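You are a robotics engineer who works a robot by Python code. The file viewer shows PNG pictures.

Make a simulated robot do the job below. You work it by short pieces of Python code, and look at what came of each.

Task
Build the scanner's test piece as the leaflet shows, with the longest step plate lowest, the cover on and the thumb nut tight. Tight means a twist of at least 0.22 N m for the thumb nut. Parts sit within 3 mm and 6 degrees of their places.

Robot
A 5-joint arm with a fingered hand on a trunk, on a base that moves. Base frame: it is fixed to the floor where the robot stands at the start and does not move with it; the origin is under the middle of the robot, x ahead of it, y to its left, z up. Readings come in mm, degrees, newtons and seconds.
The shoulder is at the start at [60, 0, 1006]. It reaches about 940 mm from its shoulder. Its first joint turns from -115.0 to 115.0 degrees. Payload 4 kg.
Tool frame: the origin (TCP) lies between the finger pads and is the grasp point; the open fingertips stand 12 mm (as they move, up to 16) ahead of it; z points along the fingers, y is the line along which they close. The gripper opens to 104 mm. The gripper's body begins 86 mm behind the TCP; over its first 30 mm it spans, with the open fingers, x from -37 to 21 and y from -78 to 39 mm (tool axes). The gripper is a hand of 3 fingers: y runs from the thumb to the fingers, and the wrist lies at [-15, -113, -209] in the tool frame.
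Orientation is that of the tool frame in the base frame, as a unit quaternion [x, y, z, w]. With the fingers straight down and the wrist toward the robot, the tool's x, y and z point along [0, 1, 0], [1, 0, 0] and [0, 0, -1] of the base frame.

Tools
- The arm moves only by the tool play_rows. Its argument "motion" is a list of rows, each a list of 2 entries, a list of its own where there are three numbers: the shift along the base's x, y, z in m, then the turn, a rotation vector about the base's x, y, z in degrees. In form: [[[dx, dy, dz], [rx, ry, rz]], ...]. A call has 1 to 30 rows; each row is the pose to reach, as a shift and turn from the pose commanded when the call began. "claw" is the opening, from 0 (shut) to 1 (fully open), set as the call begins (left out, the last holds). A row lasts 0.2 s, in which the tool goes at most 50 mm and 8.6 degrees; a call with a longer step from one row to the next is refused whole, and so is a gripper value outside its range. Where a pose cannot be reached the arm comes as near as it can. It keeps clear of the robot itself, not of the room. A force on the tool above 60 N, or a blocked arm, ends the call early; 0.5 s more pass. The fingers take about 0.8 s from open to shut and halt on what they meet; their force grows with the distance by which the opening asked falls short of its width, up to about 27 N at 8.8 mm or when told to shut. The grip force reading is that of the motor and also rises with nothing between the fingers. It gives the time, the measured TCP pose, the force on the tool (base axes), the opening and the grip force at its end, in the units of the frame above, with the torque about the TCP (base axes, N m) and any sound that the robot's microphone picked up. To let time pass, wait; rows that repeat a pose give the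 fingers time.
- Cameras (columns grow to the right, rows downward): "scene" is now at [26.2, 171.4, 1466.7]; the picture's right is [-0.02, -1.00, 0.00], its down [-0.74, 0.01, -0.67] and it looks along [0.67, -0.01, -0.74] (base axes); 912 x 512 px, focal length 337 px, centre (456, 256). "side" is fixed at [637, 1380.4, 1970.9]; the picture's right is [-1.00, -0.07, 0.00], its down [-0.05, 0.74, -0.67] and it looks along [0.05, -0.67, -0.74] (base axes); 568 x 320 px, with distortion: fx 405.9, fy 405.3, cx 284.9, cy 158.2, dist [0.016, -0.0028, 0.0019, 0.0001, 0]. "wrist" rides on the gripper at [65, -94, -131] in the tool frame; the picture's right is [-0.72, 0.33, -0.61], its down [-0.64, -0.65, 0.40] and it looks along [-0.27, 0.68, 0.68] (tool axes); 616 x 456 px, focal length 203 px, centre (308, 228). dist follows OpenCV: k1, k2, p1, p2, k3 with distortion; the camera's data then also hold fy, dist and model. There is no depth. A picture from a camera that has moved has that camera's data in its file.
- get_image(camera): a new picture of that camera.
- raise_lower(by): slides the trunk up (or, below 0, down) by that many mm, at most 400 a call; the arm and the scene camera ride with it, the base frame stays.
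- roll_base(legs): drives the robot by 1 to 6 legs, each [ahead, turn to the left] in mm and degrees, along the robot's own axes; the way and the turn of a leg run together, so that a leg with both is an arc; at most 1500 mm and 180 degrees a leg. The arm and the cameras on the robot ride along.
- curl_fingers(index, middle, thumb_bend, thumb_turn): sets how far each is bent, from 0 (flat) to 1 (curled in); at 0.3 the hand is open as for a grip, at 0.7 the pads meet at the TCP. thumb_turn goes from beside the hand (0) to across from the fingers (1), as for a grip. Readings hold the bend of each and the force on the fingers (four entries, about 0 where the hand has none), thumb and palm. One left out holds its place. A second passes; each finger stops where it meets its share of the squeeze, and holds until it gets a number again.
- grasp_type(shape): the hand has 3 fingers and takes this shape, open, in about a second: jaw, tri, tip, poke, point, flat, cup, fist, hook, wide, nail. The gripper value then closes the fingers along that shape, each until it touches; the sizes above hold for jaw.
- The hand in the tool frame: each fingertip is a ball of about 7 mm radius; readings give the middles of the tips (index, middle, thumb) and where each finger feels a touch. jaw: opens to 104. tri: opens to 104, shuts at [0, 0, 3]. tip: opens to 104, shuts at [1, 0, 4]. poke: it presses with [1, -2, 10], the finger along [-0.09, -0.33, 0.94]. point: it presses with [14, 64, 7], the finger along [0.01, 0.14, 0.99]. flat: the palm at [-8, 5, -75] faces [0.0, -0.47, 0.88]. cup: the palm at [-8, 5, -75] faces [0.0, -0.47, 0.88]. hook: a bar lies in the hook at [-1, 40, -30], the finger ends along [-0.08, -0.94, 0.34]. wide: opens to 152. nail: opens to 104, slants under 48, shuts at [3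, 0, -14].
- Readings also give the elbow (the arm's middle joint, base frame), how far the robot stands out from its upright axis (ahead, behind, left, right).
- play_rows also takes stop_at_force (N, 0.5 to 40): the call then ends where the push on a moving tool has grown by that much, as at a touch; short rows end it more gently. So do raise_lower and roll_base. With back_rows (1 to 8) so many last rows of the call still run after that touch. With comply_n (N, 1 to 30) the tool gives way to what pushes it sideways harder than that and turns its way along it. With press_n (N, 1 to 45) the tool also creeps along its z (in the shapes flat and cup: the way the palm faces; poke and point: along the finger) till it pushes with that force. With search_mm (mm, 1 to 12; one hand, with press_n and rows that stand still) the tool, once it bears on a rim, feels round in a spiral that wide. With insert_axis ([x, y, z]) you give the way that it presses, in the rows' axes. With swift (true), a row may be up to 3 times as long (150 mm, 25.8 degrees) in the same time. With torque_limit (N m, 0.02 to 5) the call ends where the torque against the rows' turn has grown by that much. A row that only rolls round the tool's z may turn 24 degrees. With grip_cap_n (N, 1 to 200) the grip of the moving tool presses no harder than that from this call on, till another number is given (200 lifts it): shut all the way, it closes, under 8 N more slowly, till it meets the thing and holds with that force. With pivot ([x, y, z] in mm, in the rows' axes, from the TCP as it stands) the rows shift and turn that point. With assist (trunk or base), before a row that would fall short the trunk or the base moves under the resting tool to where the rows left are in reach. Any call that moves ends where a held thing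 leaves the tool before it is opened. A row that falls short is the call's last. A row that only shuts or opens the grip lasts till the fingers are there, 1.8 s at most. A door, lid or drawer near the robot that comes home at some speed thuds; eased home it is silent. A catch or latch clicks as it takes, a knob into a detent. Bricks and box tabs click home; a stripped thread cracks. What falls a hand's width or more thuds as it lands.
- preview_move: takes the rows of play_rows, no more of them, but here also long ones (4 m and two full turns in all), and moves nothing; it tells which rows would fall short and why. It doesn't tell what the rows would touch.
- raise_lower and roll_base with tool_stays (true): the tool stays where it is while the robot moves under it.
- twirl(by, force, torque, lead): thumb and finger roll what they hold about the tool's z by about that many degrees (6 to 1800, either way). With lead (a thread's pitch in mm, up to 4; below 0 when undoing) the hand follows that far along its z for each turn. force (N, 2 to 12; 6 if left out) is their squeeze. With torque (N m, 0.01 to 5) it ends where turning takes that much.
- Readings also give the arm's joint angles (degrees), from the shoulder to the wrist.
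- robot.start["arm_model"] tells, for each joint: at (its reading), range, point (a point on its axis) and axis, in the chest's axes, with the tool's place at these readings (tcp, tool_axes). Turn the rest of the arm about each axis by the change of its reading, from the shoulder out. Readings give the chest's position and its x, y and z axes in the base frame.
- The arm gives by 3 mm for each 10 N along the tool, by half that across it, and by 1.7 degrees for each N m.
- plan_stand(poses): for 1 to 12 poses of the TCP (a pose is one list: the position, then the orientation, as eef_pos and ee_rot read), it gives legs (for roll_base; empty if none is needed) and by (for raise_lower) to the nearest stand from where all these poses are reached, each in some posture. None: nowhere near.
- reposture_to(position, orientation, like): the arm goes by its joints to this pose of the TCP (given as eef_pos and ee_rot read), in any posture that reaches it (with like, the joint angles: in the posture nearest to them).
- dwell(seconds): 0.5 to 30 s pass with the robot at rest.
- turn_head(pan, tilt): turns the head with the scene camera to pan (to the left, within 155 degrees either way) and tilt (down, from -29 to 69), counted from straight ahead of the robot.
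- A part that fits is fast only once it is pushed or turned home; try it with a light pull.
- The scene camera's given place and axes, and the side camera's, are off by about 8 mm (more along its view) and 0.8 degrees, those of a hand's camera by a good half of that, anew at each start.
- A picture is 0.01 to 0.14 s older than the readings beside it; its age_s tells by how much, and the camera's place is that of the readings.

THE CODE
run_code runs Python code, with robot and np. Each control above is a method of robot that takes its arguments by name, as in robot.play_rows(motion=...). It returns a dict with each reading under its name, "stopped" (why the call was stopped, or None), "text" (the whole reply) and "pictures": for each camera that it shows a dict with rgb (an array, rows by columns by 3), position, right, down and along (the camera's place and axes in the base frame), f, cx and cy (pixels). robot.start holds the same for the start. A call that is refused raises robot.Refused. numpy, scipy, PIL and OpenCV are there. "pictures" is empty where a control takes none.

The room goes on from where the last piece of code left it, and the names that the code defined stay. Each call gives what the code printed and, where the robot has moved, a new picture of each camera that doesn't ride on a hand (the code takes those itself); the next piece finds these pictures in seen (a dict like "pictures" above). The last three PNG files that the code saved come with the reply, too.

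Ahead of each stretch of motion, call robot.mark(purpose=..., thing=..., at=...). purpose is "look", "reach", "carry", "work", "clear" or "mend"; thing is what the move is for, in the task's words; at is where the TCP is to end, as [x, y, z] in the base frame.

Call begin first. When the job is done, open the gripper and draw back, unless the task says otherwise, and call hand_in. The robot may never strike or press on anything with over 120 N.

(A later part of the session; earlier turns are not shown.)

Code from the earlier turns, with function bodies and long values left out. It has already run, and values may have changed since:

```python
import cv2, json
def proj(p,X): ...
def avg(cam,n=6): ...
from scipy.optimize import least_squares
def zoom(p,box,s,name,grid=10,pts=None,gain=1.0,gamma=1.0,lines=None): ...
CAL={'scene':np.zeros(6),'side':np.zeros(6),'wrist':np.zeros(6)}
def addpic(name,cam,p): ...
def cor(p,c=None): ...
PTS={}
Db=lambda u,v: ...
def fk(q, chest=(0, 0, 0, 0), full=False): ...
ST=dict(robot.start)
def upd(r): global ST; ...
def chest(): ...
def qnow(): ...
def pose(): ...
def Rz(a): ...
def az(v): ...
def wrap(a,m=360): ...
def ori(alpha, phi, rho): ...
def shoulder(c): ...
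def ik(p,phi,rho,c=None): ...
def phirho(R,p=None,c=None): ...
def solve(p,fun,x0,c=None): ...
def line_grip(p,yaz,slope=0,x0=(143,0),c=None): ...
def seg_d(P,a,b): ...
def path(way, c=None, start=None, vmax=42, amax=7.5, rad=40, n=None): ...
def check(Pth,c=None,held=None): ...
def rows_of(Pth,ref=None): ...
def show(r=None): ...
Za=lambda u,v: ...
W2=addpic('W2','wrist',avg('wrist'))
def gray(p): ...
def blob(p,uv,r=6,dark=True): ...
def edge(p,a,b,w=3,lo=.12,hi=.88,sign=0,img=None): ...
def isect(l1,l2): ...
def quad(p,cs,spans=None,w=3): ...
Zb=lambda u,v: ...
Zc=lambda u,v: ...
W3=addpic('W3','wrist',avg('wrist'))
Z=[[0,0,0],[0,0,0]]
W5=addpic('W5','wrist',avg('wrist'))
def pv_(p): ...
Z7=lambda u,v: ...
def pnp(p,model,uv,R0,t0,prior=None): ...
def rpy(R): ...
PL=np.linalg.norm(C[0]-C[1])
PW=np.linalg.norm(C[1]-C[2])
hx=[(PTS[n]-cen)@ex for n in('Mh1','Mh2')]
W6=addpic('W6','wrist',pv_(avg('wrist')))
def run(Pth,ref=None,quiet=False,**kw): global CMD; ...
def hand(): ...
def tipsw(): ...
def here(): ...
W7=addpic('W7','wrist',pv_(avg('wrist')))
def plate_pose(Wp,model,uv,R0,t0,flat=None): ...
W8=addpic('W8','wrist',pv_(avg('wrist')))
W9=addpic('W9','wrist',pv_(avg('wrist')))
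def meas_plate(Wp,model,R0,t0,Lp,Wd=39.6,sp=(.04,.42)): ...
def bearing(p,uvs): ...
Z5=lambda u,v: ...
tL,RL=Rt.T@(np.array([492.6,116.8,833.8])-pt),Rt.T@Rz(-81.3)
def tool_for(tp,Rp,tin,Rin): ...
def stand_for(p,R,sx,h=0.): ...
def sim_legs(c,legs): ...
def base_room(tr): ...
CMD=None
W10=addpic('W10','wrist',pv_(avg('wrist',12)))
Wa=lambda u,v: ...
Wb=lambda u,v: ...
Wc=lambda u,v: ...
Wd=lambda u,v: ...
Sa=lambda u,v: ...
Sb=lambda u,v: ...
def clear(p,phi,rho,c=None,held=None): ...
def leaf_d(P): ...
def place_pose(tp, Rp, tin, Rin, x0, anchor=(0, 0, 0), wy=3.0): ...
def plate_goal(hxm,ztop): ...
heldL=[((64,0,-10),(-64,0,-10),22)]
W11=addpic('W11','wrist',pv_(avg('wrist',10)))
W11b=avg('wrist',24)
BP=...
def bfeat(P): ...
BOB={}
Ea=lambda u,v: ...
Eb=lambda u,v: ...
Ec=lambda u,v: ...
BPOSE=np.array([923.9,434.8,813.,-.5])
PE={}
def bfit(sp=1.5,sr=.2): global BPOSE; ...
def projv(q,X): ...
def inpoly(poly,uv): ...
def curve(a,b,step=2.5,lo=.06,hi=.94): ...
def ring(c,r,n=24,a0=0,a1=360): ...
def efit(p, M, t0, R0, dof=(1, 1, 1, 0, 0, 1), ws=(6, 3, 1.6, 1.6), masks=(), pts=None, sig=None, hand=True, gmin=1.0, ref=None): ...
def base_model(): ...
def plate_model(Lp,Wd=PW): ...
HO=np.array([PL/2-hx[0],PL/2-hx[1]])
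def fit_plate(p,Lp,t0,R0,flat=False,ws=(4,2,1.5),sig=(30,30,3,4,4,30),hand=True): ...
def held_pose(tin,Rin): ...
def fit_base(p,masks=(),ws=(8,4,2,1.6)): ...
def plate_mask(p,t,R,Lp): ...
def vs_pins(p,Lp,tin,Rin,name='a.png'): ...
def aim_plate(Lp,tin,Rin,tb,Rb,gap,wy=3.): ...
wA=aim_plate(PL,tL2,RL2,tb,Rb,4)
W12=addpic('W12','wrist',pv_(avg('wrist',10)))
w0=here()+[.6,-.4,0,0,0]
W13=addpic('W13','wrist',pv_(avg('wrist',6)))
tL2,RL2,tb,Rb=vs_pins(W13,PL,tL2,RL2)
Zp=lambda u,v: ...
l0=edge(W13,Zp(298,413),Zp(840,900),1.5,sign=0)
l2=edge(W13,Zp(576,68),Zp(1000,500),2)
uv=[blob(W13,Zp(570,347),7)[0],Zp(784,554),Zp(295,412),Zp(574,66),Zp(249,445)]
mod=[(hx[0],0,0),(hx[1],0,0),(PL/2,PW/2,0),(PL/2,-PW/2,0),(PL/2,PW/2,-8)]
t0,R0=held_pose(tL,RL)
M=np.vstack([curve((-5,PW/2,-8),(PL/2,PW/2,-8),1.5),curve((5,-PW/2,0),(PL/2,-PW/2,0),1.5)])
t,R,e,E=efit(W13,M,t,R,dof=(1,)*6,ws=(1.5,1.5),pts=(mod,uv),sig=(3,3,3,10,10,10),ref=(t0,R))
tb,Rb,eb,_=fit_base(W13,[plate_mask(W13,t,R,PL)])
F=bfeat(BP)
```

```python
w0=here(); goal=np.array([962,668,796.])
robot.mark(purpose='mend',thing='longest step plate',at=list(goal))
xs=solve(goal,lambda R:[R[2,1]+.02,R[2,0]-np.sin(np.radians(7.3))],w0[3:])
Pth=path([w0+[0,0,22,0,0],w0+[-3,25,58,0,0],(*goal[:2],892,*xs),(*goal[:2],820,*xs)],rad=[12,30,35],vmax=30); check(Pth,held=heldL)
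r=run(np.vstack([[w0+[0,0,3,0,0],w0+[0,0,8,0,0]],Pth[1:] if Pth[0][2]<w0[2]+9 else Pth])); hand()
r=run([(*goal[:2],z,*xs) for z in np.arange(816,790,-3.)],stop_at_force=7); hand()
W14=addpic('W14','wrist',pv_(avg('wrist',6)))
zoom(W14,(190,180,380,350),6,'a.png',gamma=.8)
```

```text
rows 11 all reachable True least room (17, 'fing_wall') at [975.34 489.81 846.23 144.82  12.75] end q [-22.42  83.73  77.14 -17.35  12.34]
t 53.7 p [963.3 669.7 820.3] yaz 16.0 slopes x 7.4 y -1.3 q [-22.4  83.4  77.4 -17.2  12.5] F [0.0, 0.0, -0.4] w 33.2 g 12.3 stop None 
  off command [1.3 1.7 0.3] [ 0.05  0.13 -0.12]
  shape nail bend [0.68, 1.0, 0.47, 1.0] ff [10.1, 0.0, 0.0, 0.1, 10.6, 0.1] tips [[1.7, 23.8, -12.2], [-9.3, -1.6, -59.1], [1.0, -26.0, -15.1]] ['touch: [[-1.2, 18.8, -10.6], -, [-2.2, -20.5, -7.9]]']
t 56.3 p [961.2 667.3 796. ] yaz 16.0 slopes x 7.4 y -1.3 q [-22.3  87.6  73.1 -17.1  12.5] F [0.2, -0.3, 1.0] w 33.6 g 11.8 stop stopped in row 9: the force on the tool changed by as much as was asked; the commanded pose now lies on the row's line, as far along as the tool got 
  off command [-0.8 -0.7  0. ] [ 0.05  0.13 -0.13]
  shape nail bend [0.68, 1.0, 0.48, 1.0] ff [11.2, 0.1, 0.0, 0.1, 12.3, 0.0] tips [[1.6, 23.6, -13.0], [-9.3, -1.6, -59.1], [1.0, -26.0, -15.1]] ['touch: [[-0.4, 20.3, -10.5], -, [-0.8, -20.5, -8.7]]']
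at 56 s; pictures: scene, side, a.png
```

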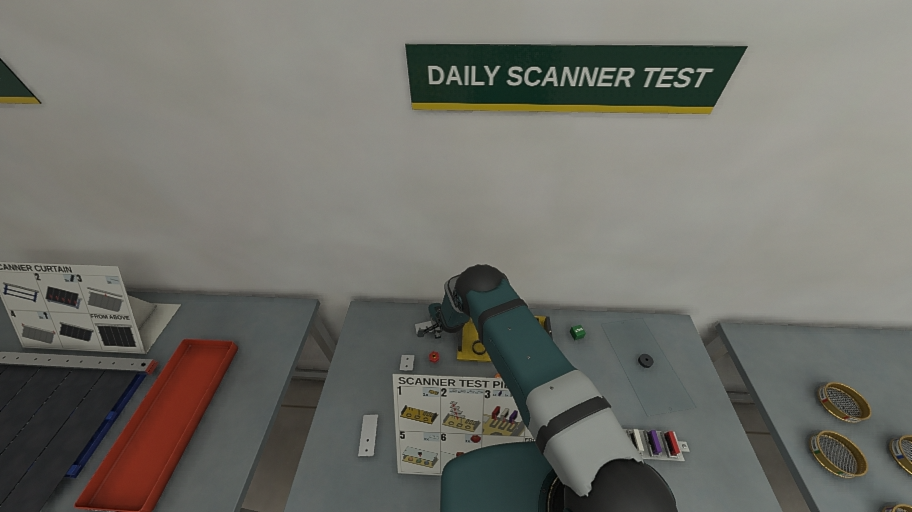

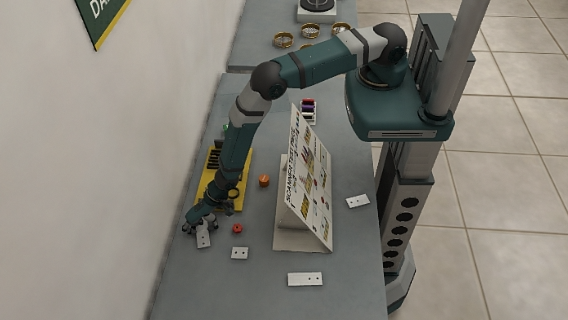

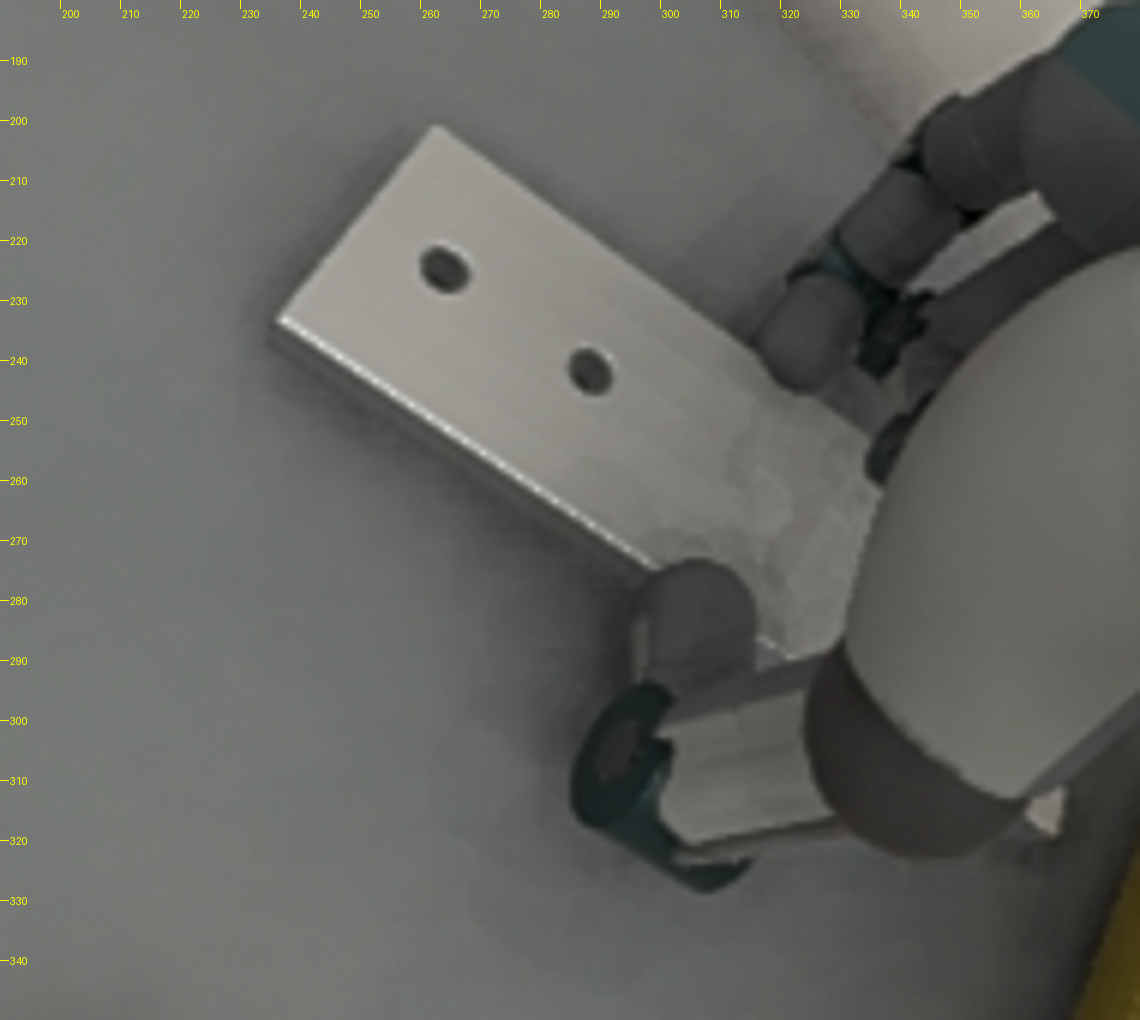

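```python
t0,R0=held_pose(tL,RL)
t,R,e,E=fit_plate(W14,PL,t0,Rz(az(R0[:,0])),sig=(30,30,10,4,4,30)); print(t,rpy(R),e)
def nail_target(t,R,along,slope=0.5,x0=None,c=None,flip=False):
    # TCP pose that puts the nails on the plate's sides, 'along' from its middle, at the height of the plate's top t[2]
    g=t+R@[along,0,0]; x=here()[3:] if x0 is None else x0; p=g.copy()
    for _ in range(3):
        x=line_grip(p,az(R[:,0])-90,slope,x,c); Rt=ik(p,*x,c)[1]; p=g+[0,0,-4]-Rt@[0,-.6,-9.3]
    return np.r_[p,x]
wG=nail_target(t,Rz(az(R[:,0])),34); print(wG,here())
w0=here()
r=run([w0,w0],claw=53/104); hand()
r=run(path([w0+[0,0,5,0,0],wG+[0,0,5,0,0]],rad=4,vmax=20)); hand()
r=run([wG+[0,0,dz,0,0] for dz in (3,1,-1,-3,-5)],stop_at_force=2.5); hand(); print(tipsw())
W15=addpic('W15','wrist',pv_(avg('wrist',6)))
zoom(W15,(190,180,380,350),6,'a.png',gamma=.8)
```

```text
[963.79 666.46 810.73] [106.64  -0.21  -2.03] (0.02, 98)
[954.26 700.71 797.56 141.48  15.41] [962.   668.   796.   143.52  12.34]
t 57.6 p [963.1 668.  798.2] yaz 16.0 slopes x 7.2 y -0.9 q [-22.3  87.5  73.4 -17.6  12.4] F [-1.9, 0.0, 5.4] w 53.2 g 0.1 stop None 
  off command [1.1 0.  2.2] [ 0.02 -0.29 -0.02]
  shape nail bend [0.56, 0.94, 0.38, 1.0] ff [4.4, 0.0, 0.0, 0.1, 0.6, 0.0] tips [[-0.5, 33.6, -10.1], [-8.6, -3.5, -48.0], [-0.6, -33.8, -10.9]] ['touch: [[2.1, 30.3, -3.3], -, [-2.7, -31.2, -2.5]]']
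t 58.8 p [955.4 701.8 803.5] yaz 16.6 slopes x 9.4 y 0.1 q [-25.2  87.4  73.1 -18.8  15.3] F [-0.1, 0.0, -0.8] w 53.0 g 0.1 stop None 
  off command [1.14 1.09 0.94] [-0.21  0.31 -0.  ]
  shape nail bend [0.56, 0.93, 0.38, 1.0] ff [0.0, 0.0, 0.1, 0.0, 0.0, 0.1] tips [[-0.5, 33.6, -10.1], [-9.0, -4.0, -47.4], [0.9, -34.7, -10.9]] []
t 60.1 p [954.9 700.4 797.3] yaz 16.6 slopes x 9.4 y 0.1 q [-25.2  88.1  72.3 -18.7  15.4] F [-0.1, 0.1, 0.2] w 53.0 g 0.0 stop stopped in row 4: the force on the tool changed by as much as was asked; the commanded pose now lies on the row's line, as far along as the tool got 
  off command [ 0.64 -0.31  0.  ] [-0.21  0.31 -0.01]
  shape nail bend [0.56, 0.93, 0.38, 1.0] ff [0.0, 0.0, 0.0, 0.0, 0.8, 0.0] tips [[-0.5, 33.6, -10.1], [-9.0, -4.0, -47.4], [0.9, -34.7, -10.9]] ['touch: [-, -, [-2.4, -31.5, -1.4]]']
[[987.68 707.96 807.27]
 [955.72 683.29 842.58]
 [921.88 689.6  808.11]]
at 60 s; pictures: scene, side, a.png
```

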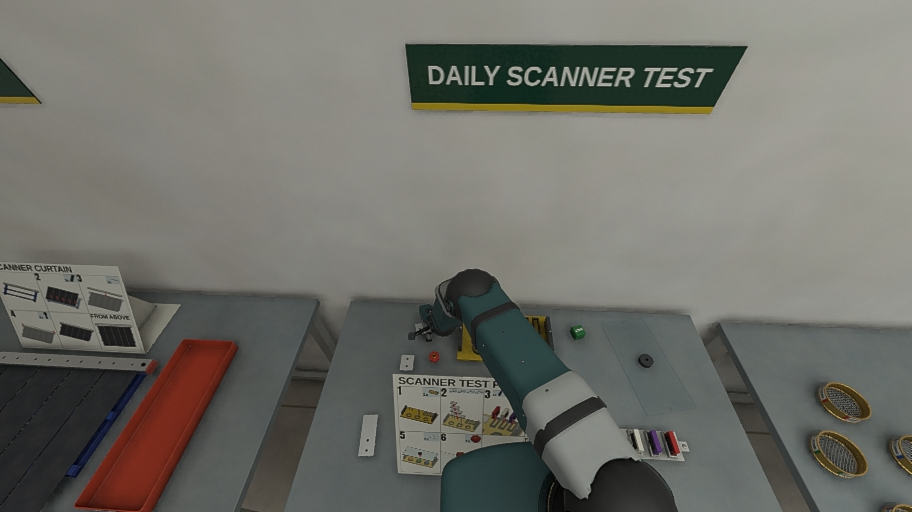

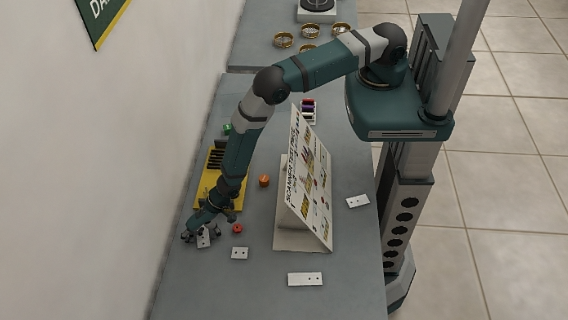

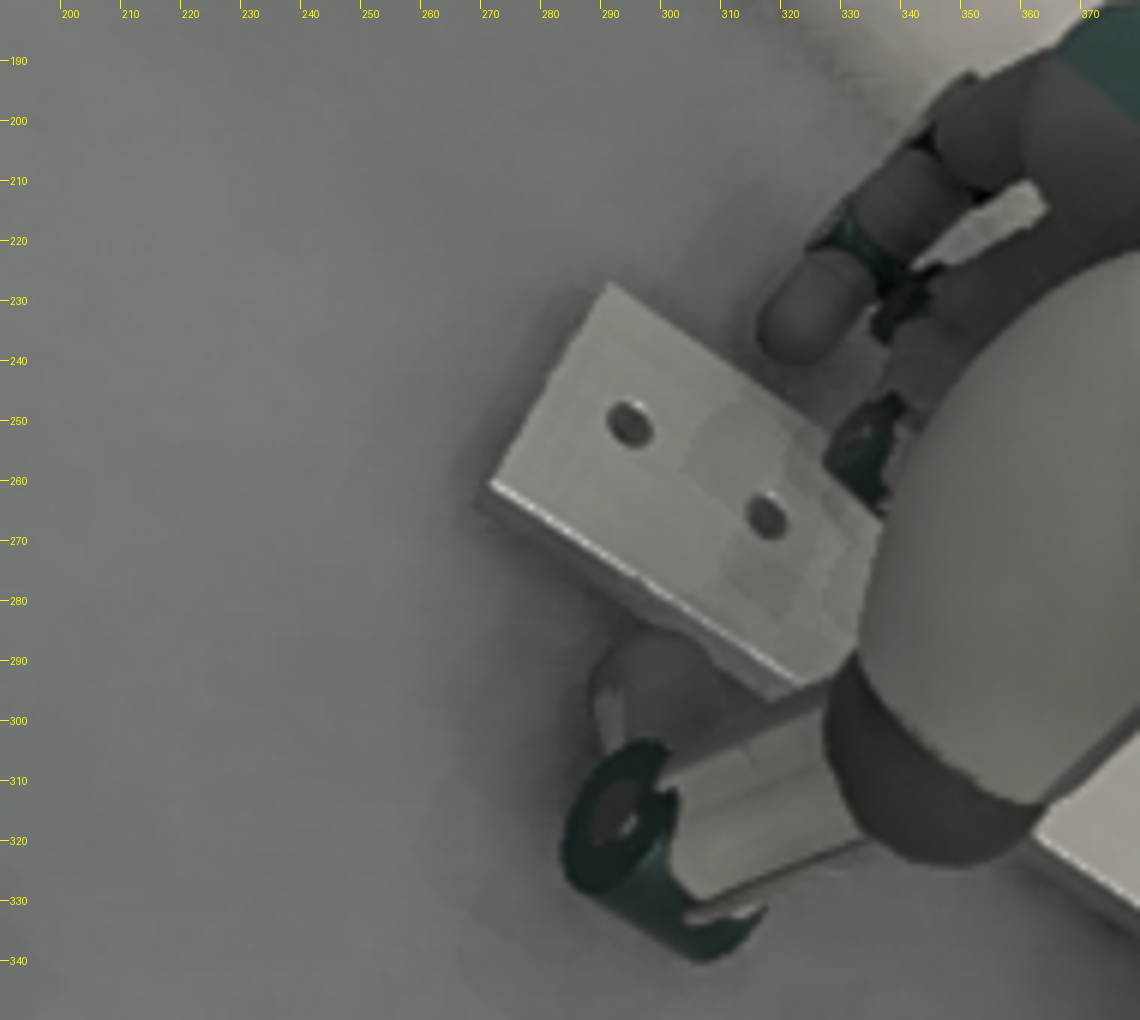

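```python
t,R,e,E=fit_plate(W15,PL,t,Rz(az(R[:,0])),sig=(30,30,10,4,4,30)); print('lying',t,rpy(R),e)
def pinch(cap=20):
    global CMD
    r=upd(robot.play_rows(motion=[Z]*5,claw=46/104,press_n=3)); show(); hand()
    r=upd(robot.play_rows(motion=[Z]*6,claw=0,grip_cap_n=cap,press_n=3)); show(); hand(); print(tipsw())
    p=pose()[0]; zt=CMD[1][:,2]; CMD=(CMD[0]+zt*((p-CMD[0])@zt+.9),CMD[1])
pinch()
W16=addpic('W16','wrist',pv_(avg('wrist',4)))
t1,R1,e,E=fit_plate(W16,PL,t,R); print('held',t1,rpy(R1),e); pt,Rt=pose(); tL,RL=Rt.T@(t1-pt),Rt.T@R1
robot.mark(purpose='carry',thing='longest step plate',at=[975,524,808])
w=here(); r=run([w+[0,0,dz,0,0] for dz in (4,12,22,32,38)]); hand()
W17=addpic('W17','wrist',pv_(avg('wrist',6)))
t1,R1,e,E=fit_plate(W17,PL,*held_pose(tL,RL)); print('lifted',t1,rpy(R1),e); pt,Rt=pose(); print(tL,Rt.T@(t1-pt))
zoom(W17,(230,180,450,400),5,'a.png',gamma=.8,pts=E[::3])
```

```text
lying [961.87 666.93 808.95] [106.9    0.31  -0.27] (0.07, 114)
t 62.0 p [954.8 700.7 793.2] yaz 16.6 slopes x 9.5 y 0.2 q [-25.3  89.   71.2 -18.5  15.4] F [0.0, -1.5, 4.0] w 45.7 g 0.1 stop None 
  shape nail bend [0.61, 0.93, 0.39, 1.0] ff [0.1, 0.0, 0.0, 0.0, 3.8, 0.0] tips [[0.9, 29.6, -14.1], [-9.6, -3.5, -47.5], [0.5, -30.6, -14.5]] ['touch: [-, -, [-2.4, -26.0, -4.9]]']
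t 64.0 p [954.7 701.  793.3] yaz 16.6 slopes x 9.5 y 0.1 q [-25.3  89.   71.2 -18.4  15.4] F [-1.4, -0.3, 2.4] w 34.4 g 20.0 stop None 
  shape nail bend [0.69, 1.0, 0.46, 1.0] ff [16.9, 0.0, 0.0, 0.0, 18.8, 0.0] tips [[2.1, 23.7, -14.1], [-8.8, -3.0, -58.3], [1.3, -25.5, -14.5]] ['touch: [[-1.4, 19.4, -10.6], -, [-0.8, -20.7, -10.2]]']
[[977.46 707.54 807.59]
 [957.   682.58 849.34]
 [930.57 692.63 807.78]]
held [962.15 666.62 809.69] [106.37   0.44  -0.11] (0.08, 103)
t 65.8 p [954.3 701.4 829.9] yaz 16.6 slopes x 9.5 y 0.2 q [-25.4  82.8  77.8 -18.9  15.5] F [0.3, -0.5, -0.6] w 33.9 g 20.3 stop None 
  off command [ 0.23 -0.09 -0.59] [-0.15  0.22 -0.03]
  shape nail bend [0.69, 1.0, 0.46, 1.0] ff [16.2, 0.1, 0.0, 0.0, 16.3, 0.0] tips [[2.1, 23.7, -14.1], [-8.8, -3.0, -58.3], [1.3, -25.5, -14.5]] ['touch: [[-1.0, 19.1, -11.1], -, [-0.8, -21.2, -10.1]]']
lifted [965.8  667.02 841.81] [106.18   1.09  -5.67] (0.26, 82)
[-31.89  -2.69 -21.96] [-33.77   1.23 -17.71]
at 66 s; pictures: scene, side, a.png
```

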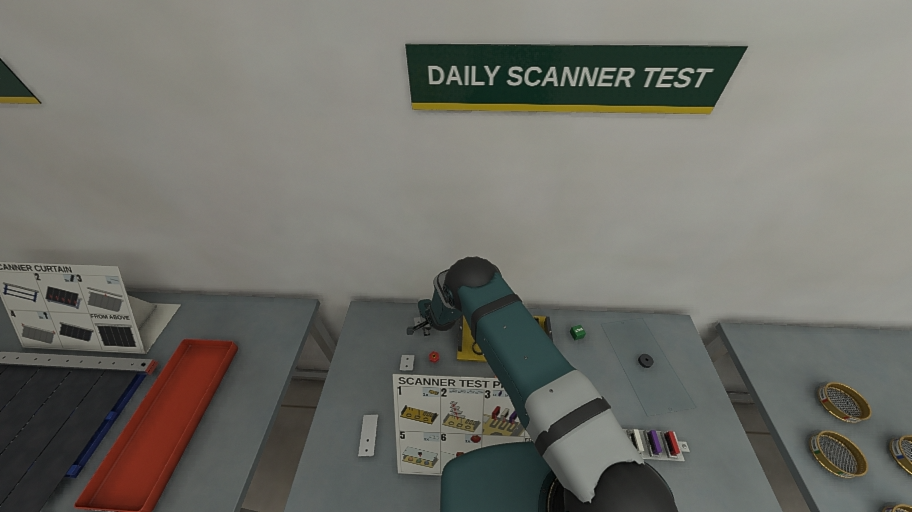

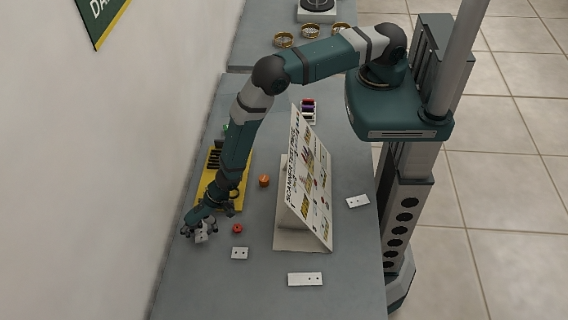

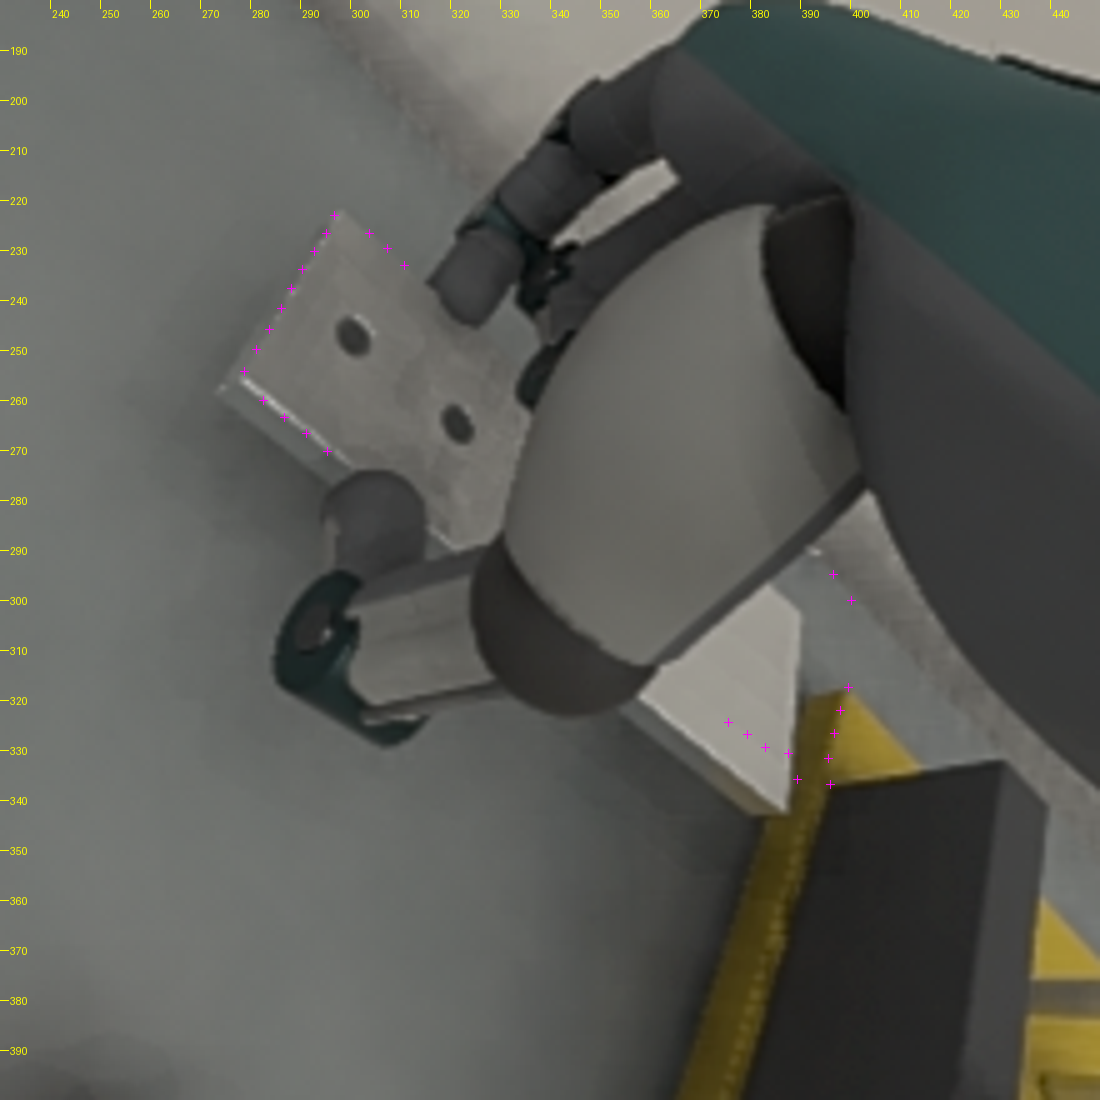

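```python
Z5=lambda u,v:np.array((230+u/5,180+v/5))
mod=[(hx[0],0,0),(hx[1],0,0),(PL/2,PW/2,0),(PL/2,-PW/2,0),(-PL/2,PW/2,0),(-PL/2,-PW/2,0)]
uv=[blob(W17,Z5(353,336),7)[0],blob(W17,Z5(458,424),7)[0],Z5(238,377),Z5(340,207),Z5(789,815),Z5(803,614)]
t0,R0=held_pose(tL,RL); t,R,e=pnp(W17,mod,uv,R0,t0); print(t,rpy(R),e,t0,rpy(R0))
print('free end bottom',t+R@[-PL/2,0,-8])
print(ST['wrist_torque'])
```

```text
[961.22 667.34 840.93] [105.98   7.95  -0.77] [ 0.01 -0.36  0.05 -0.22  0.04  0.27 -0.06  0.18 -0.04  0.1  -0.    0.01] [961.69 667.01 846.3 ] [106.36   0.41  -0.27]
free end bottom [978.4  607.76 824.2 ]
[0.04, 0.03, 0.0]
at 66 s; pictures: none, as the robot has not moved
```

```python
W18=addpic('W18','wrist',pv_(avg('wrist',6)))
t2,R2,e,E=fit_plate(W18,PL,t,R); print(t2,rpy(R2),e)
t3,R3,e,E3=fit_plate(W17,PL,t,R); print(t3,rpy(R3),e)
# hole size from the lying plate
for Wp,n in ((W2,'Mh1'),(W2,'Mh2'),(W3,'Mh1'),(W3,'Mh2')):
    q=cor(Wp); uv,a=blob(Wp,proj(q,PTS[n]),8); U=projv(q,ring(PTS[n],3)[:,:3]); a3=cv2.contourArea(U.astype(np.float32))/np.sinc(2/24); print('hole dia',6*np.sqrt(a/a3))
q=cor(W11,CAL['wrist']+PE['W11']); F=bfeat(BP); Bw=lambda n:BPOSE[:3]+Rz(BPOSE[3])@F[n]
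zoom(W11b,(225,235,280,280),20,'a.png',gamma=1.3,gain=1.8,grid=0,lines=[projv(q,ring(Bw(n),d/2)[:,:3]) for n in('pin10','pin20') for d in (5,)])
q=cor(W10,CAL['wrist']+PE['W10'])
zoom(W10,(150,362,225,397),18,'b.png',gamma=.8,grid=0,lines=[projv(q,ring(Bw(n)-[0,0,3],d/2)[:,:3]) for n in('pin1','pin2') for d in (6,)])
zoom(W18,(230,180,450,400),5,'c.png',gamma=.8,pts=E[::3])
```

```text
[961.01 667.27 840.91] [106.21   8.22  -1.11] (0.09, 100)
[961.   667.29 840.94] [106.21   8.22  -1.14] (0.08, 101)
hole dia 6.886126773073007
hole dia 6.9389871479073495
hole dia 6.835981102454168
hole dia 6.782645949496392
at 66 s; pictures: a.png, b.png, c.png
```

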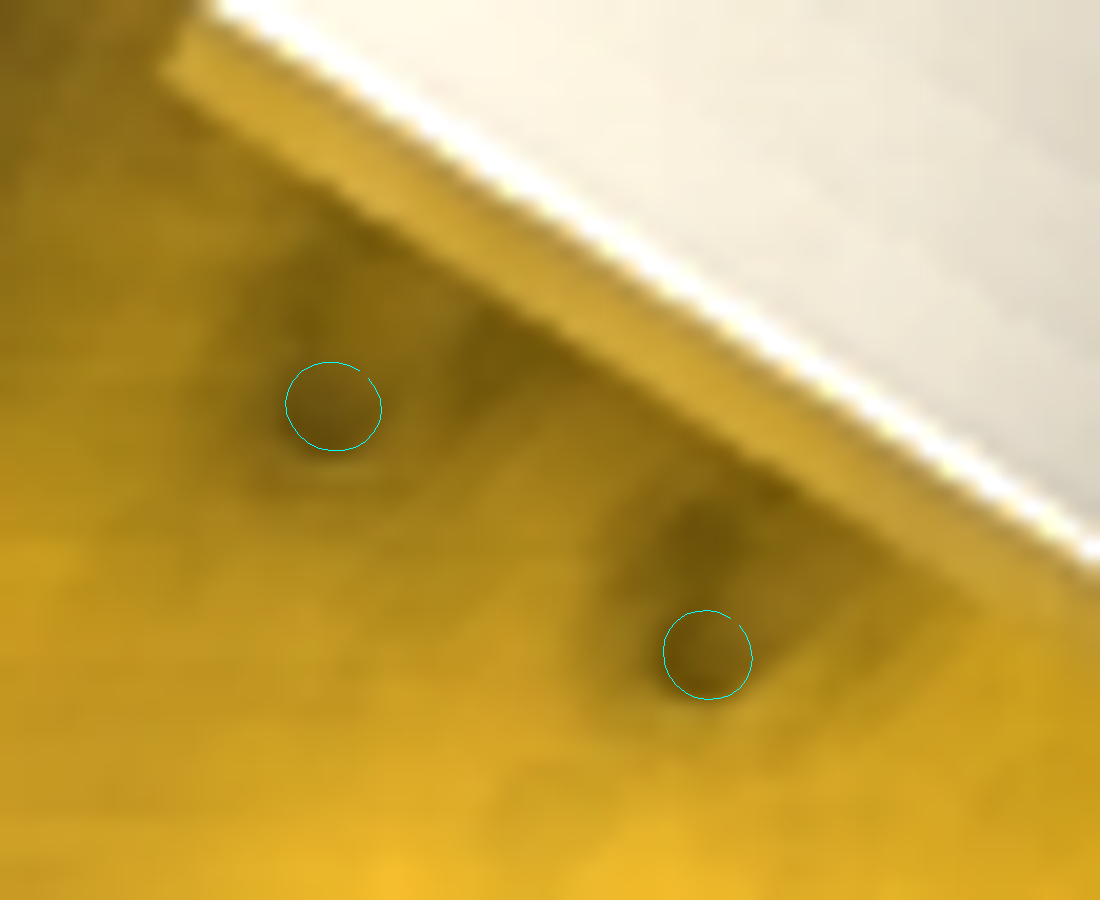

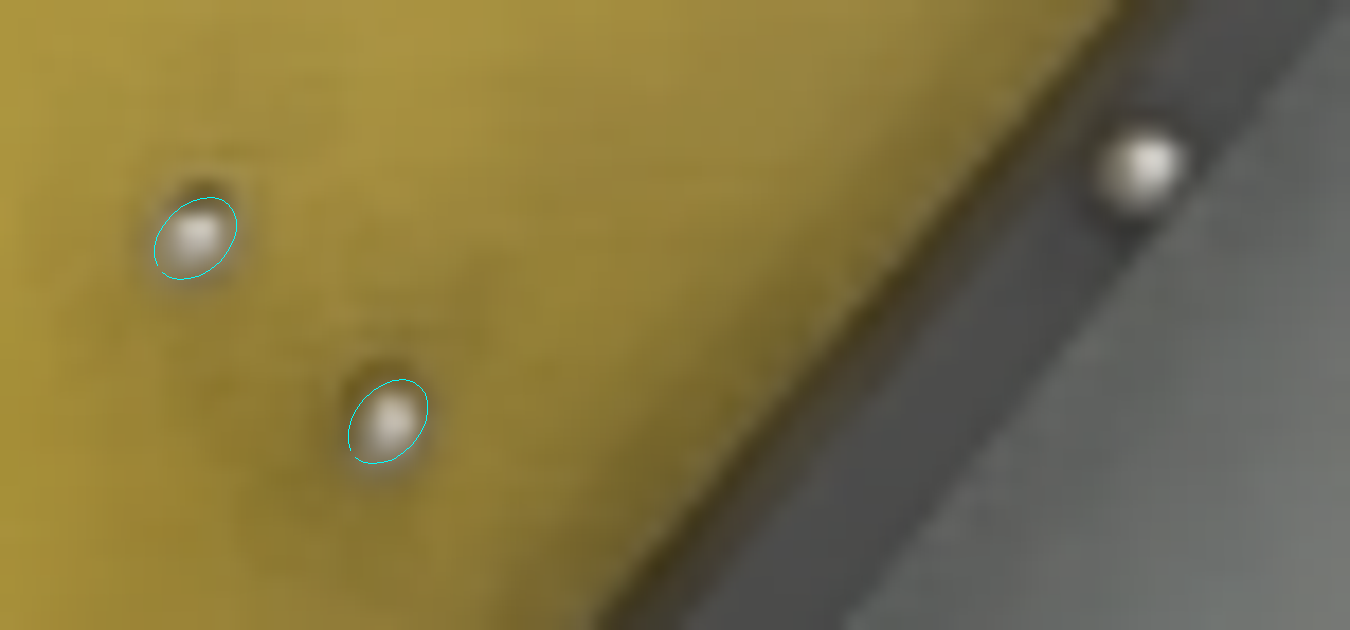

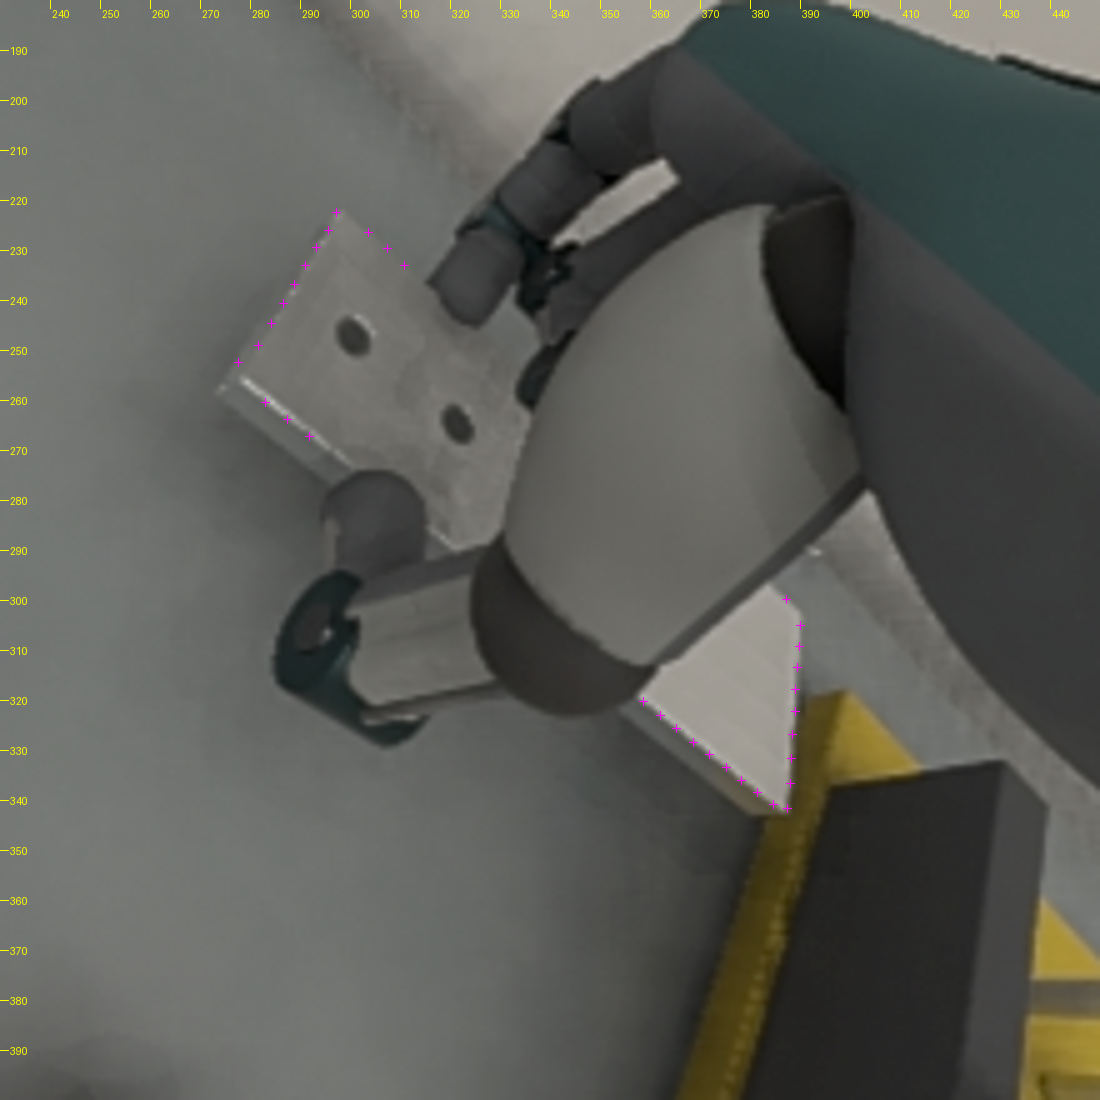

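```python
pt,Rt=pose(); tL,RL=Rt.T@(t2-pt),Rt.T@R2
w=here(); r=run(path([w+[2,-8,72,0,0]],vmax=35)); hand()
W19=addpic('W19','wrist',pv_(avg('wrist',6)))
t2,R2,e,E=fit_plate(W19,PL,*held_pose(tL,RL),ws=(8,4,2,1.5),sig=(30,30,3,10,10,30)); print(t2,rpy(R2),e)
zoom(W19,(230,180,450,400),5,'c.png',gamma=.8,pts=E[::3])
```

```text
t 67.1 p [956.7 693.  900.7] yaz 15.6 slopes x 9.7 y 0.6 q [-24.5  71.1  88.5 -18.2  15.7] F [0.6, -0.8, -1.6] w 33.9 g 20.2 stop None 
  off command [ 0.63 -0.49 -1.79] [ 0.12 -0.07 -0.31]
  shape nail bend [0.69, 1.0, 0.46, 1.0] ff [16.3, 0.0, 0.0, 0.1, 16.3, 0.1] tips [[2.1, 23.7, -14.1], [-8.8, -3.0, -58.3], [1.4, -26.0, -13.9]] ['touch: [[-0.5, 19.0, -11.6], -, [-1.0, -20.2, -10.5]]']
[964.72 660.36 911.83] [105.06   8.94  -1.35] (0.1, 99)
at 67 s; pictures: scene, side, c.png
```

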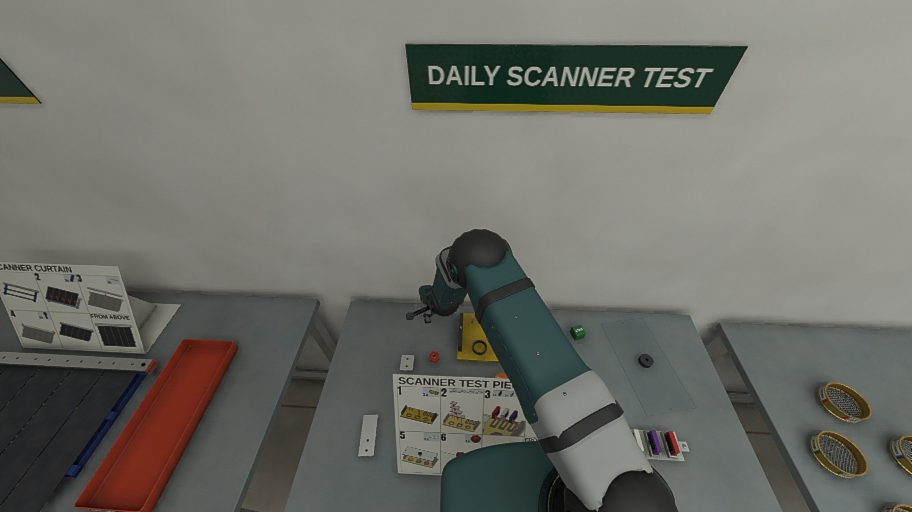

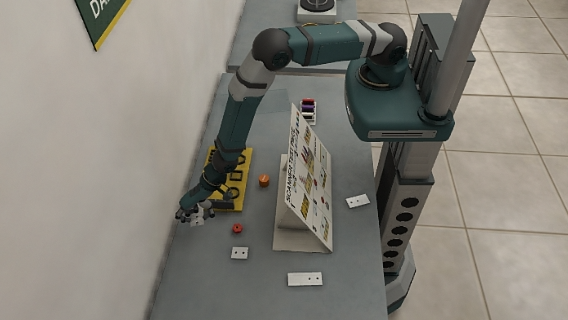

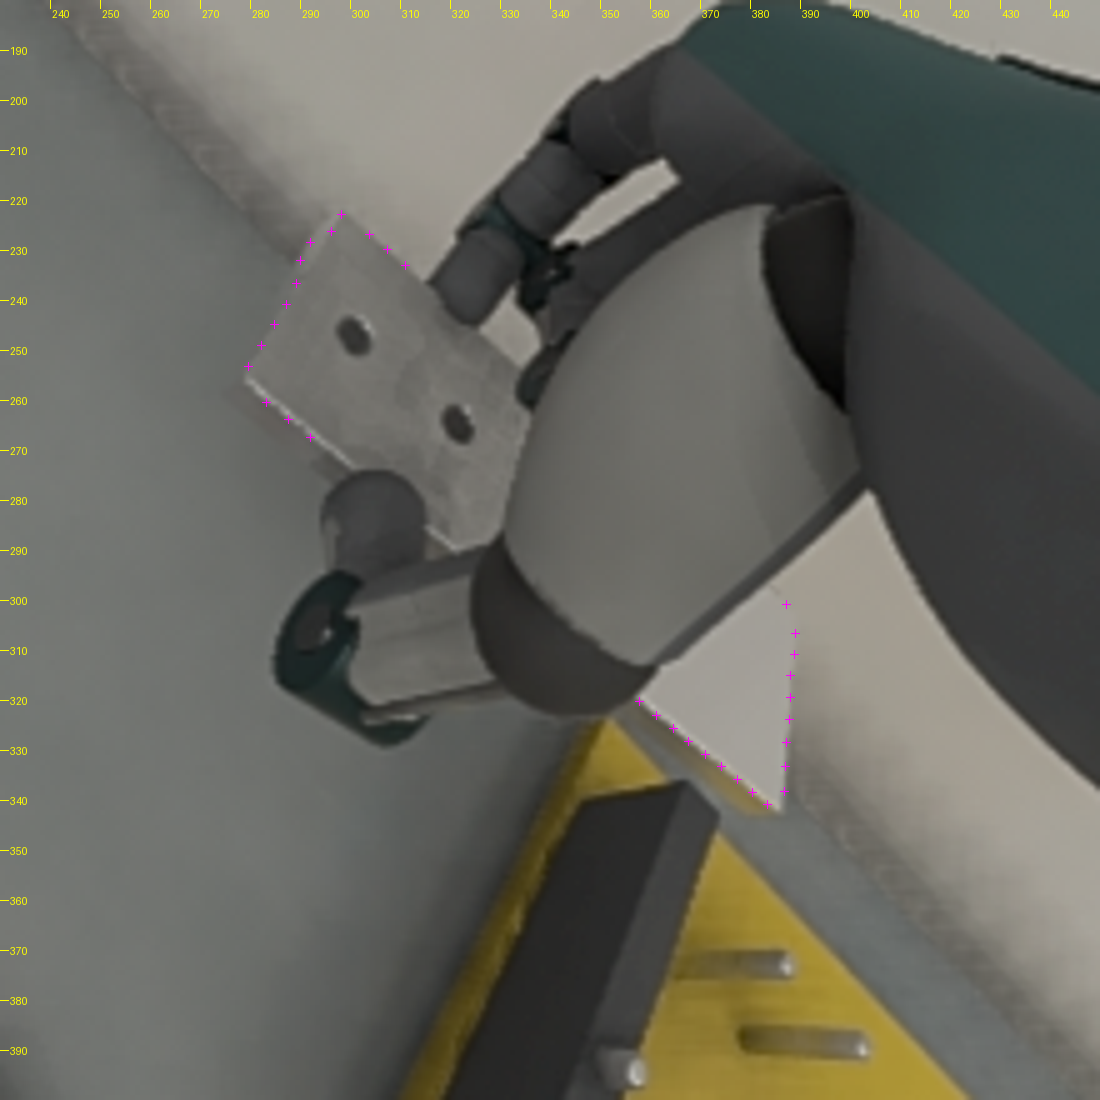

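```python
zoom(W19,(335,325,415,410),14,'b.png',gamma=.8)
pt,Rt=pose(); tL,RL=Rt.T@(t2-pt),Rt.T@R2
BOB['W19']={'pin1':Z5(790,966),'pin2':Z5(865,1048),'pin20':Z5(750,1038),'wLBO':Z5(686,779),'wLBI':Z5(721,817),'wpL':Z5(639,1072),'BL':Z5(607,715)}
bfit()
def aim_plate(Lp,tin,Rin,tb,Rb,gap,wy=10.,x0=None):
    F=bfeat(BP); pm=tb+Rb@((F['pin1']+F['pin2'])/2); anchor=np.array([Lp/2-HO.mean(),0,-8]); a=tin+Rin@anchor; yaw=az(Rb[:,1])
    def f(v):
        R=ik(v[:3],v[3],v[4])[1]; e=rpy(R@Rin); return np.r_[(v[:3]+R@a-pm-[0,0,gap])*10,wrap(e[0]-yaw)*wy,e[1],e[2]*2]
    s=least_squares(f,np.r_[pm,here()[3:] if x0 is None else x0]); print('aim',s.x,'left over yaw, pitch, roll',s.fun[3:]/[wy,1,2]); return s.x
tb=np.array([926.6,433.1,813.6]); Rb=Rz(-.43)
wA=aim_plate(PL,tL,RL,tb,Rb,12,wy=4)
heldL=[((30,0,-10),(-96,0,-10),22)]
Pth=path([wA+[-2,25,45,0,0],wA+[0,0,15,0,0],wA],rad=[30,10],vmax=38); check(Pth,held=heldL)
```

```text
rms px 0.3152984802257584 [926.09 433.75 813.21  -0.38] {'a': 85.0, 'b': 149.9, 'wx': 59.9, 'wi': 136.8, 'wo': 148.1, 'wh': 38.9, 'wp': 48.2, 'sh': 74.4, 'px': 48.0, 'p1': 106.2, 'p2': 82.2, 'ph': 35.0, 'sx': -44.9, 'sy': 79.8, 'sq': 21.3, 'kh': 11.2, 'tx0': 12.8, 'tx1': 71.4, 'ty': -39.7, 'tp': -34.3, 'tw': 10.2, 'th': 11.3}
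  W10 [-0.5  -0.22 -1.97  0.05 -0.1  -0.04]
  W11 [-1.28  0.38 -0.19  0.05  0.    0.04]
  S3 [ 0.02 -0.4  -0.01  0.06 -0.02 -0.19]
  D0 [-0.27  0.1   0.21  0.02 -0.04  0.15]
  W19 [-0.65  0.74 -0.41 -0.05  0.08  0.11]
[(('W10', 'circle'), array([ 0.45, -1.02])), (('W10', 'wRBI'), array([-1.2,  0. ])), (('D0', 'wLFO'), array([-0.43,  1.44])), (('W19', 'BL'), array([1.25, 0.16]))]
aim [975.52 520.71 851.5  143.55  13.99] left over yaw, pitch, roll [0.34 7.51 0.58]
rows 7 all reachable True least room (16, 'fing_wall') at [975.52 520.71 851.5  143.55  13.99] end q [ -8.28  75.89  91.59 -23.93  13.99]
at 67 s; pictures: b.png
```

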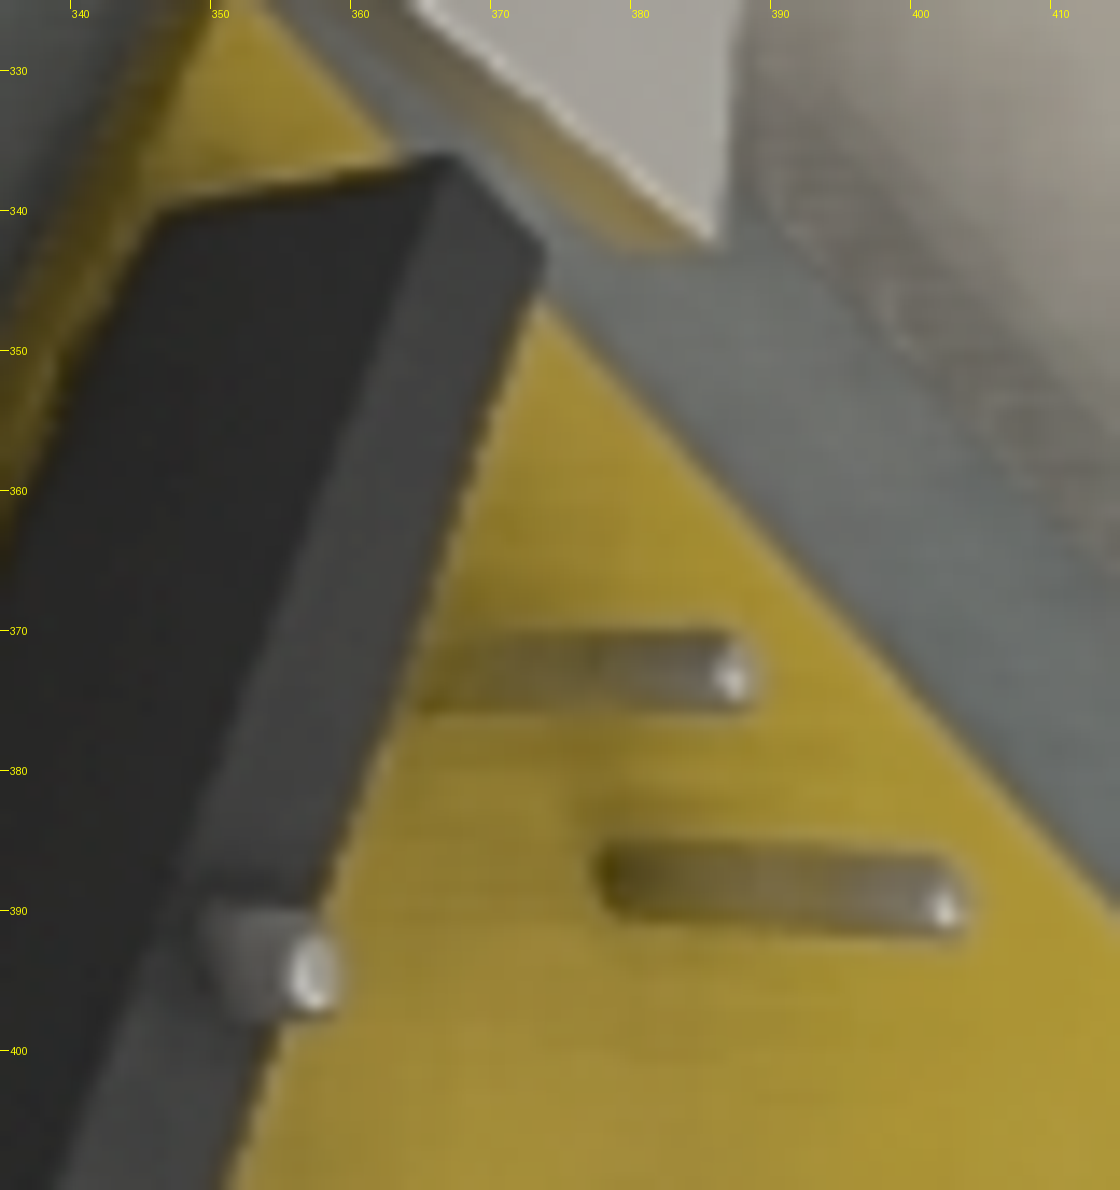

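```python
wA=aim_plate(PL,tL,RL,tb,Rb,8,wy=4)
Pth=path([wA+[-2,25,50,0,0],wA+[0,0,15,0,0],wA],rad=[30,10],vmax=36)
r=run(np.vstack([Pth,Pth[-1:]]))
W20=addpic('W20','wrist',pv_(avg('wrist',10)))
tL,RL,tb,Rb=vs_pins(W20,PL,tL,RL)
```

```text
aim [975.52 520.71 847.5  143.55  13.99] left over yaw, pitch, roll [0.34 7.51 0.58]
t 69.3 p [975.4 519.5 846.8] yaz 0.6 slopes x 8.2 y -1.5 q [ -8.1  76.5  91.  -23.8  13.9] F [-0.1, 0.0, -1.8] w 33.8 g 20.3 stop None 
  off command [-0.12 -1.21 -0.7 ] [-0.06  0.14 -0.15]
plate [973.2  486.16 859.23] [90.18  8.27  1.21] (0.07, 100) base [926.16 433.77 814.68] -0.4168102187586796 (0.21, 138)
pin top - hole bottom [[ 2.03  2.01 -8.91]
 [ 1.78  1.76 -5.46]] yaw off -0.5982364354061929
at 69 s; pictures: scene, side, a.png
```

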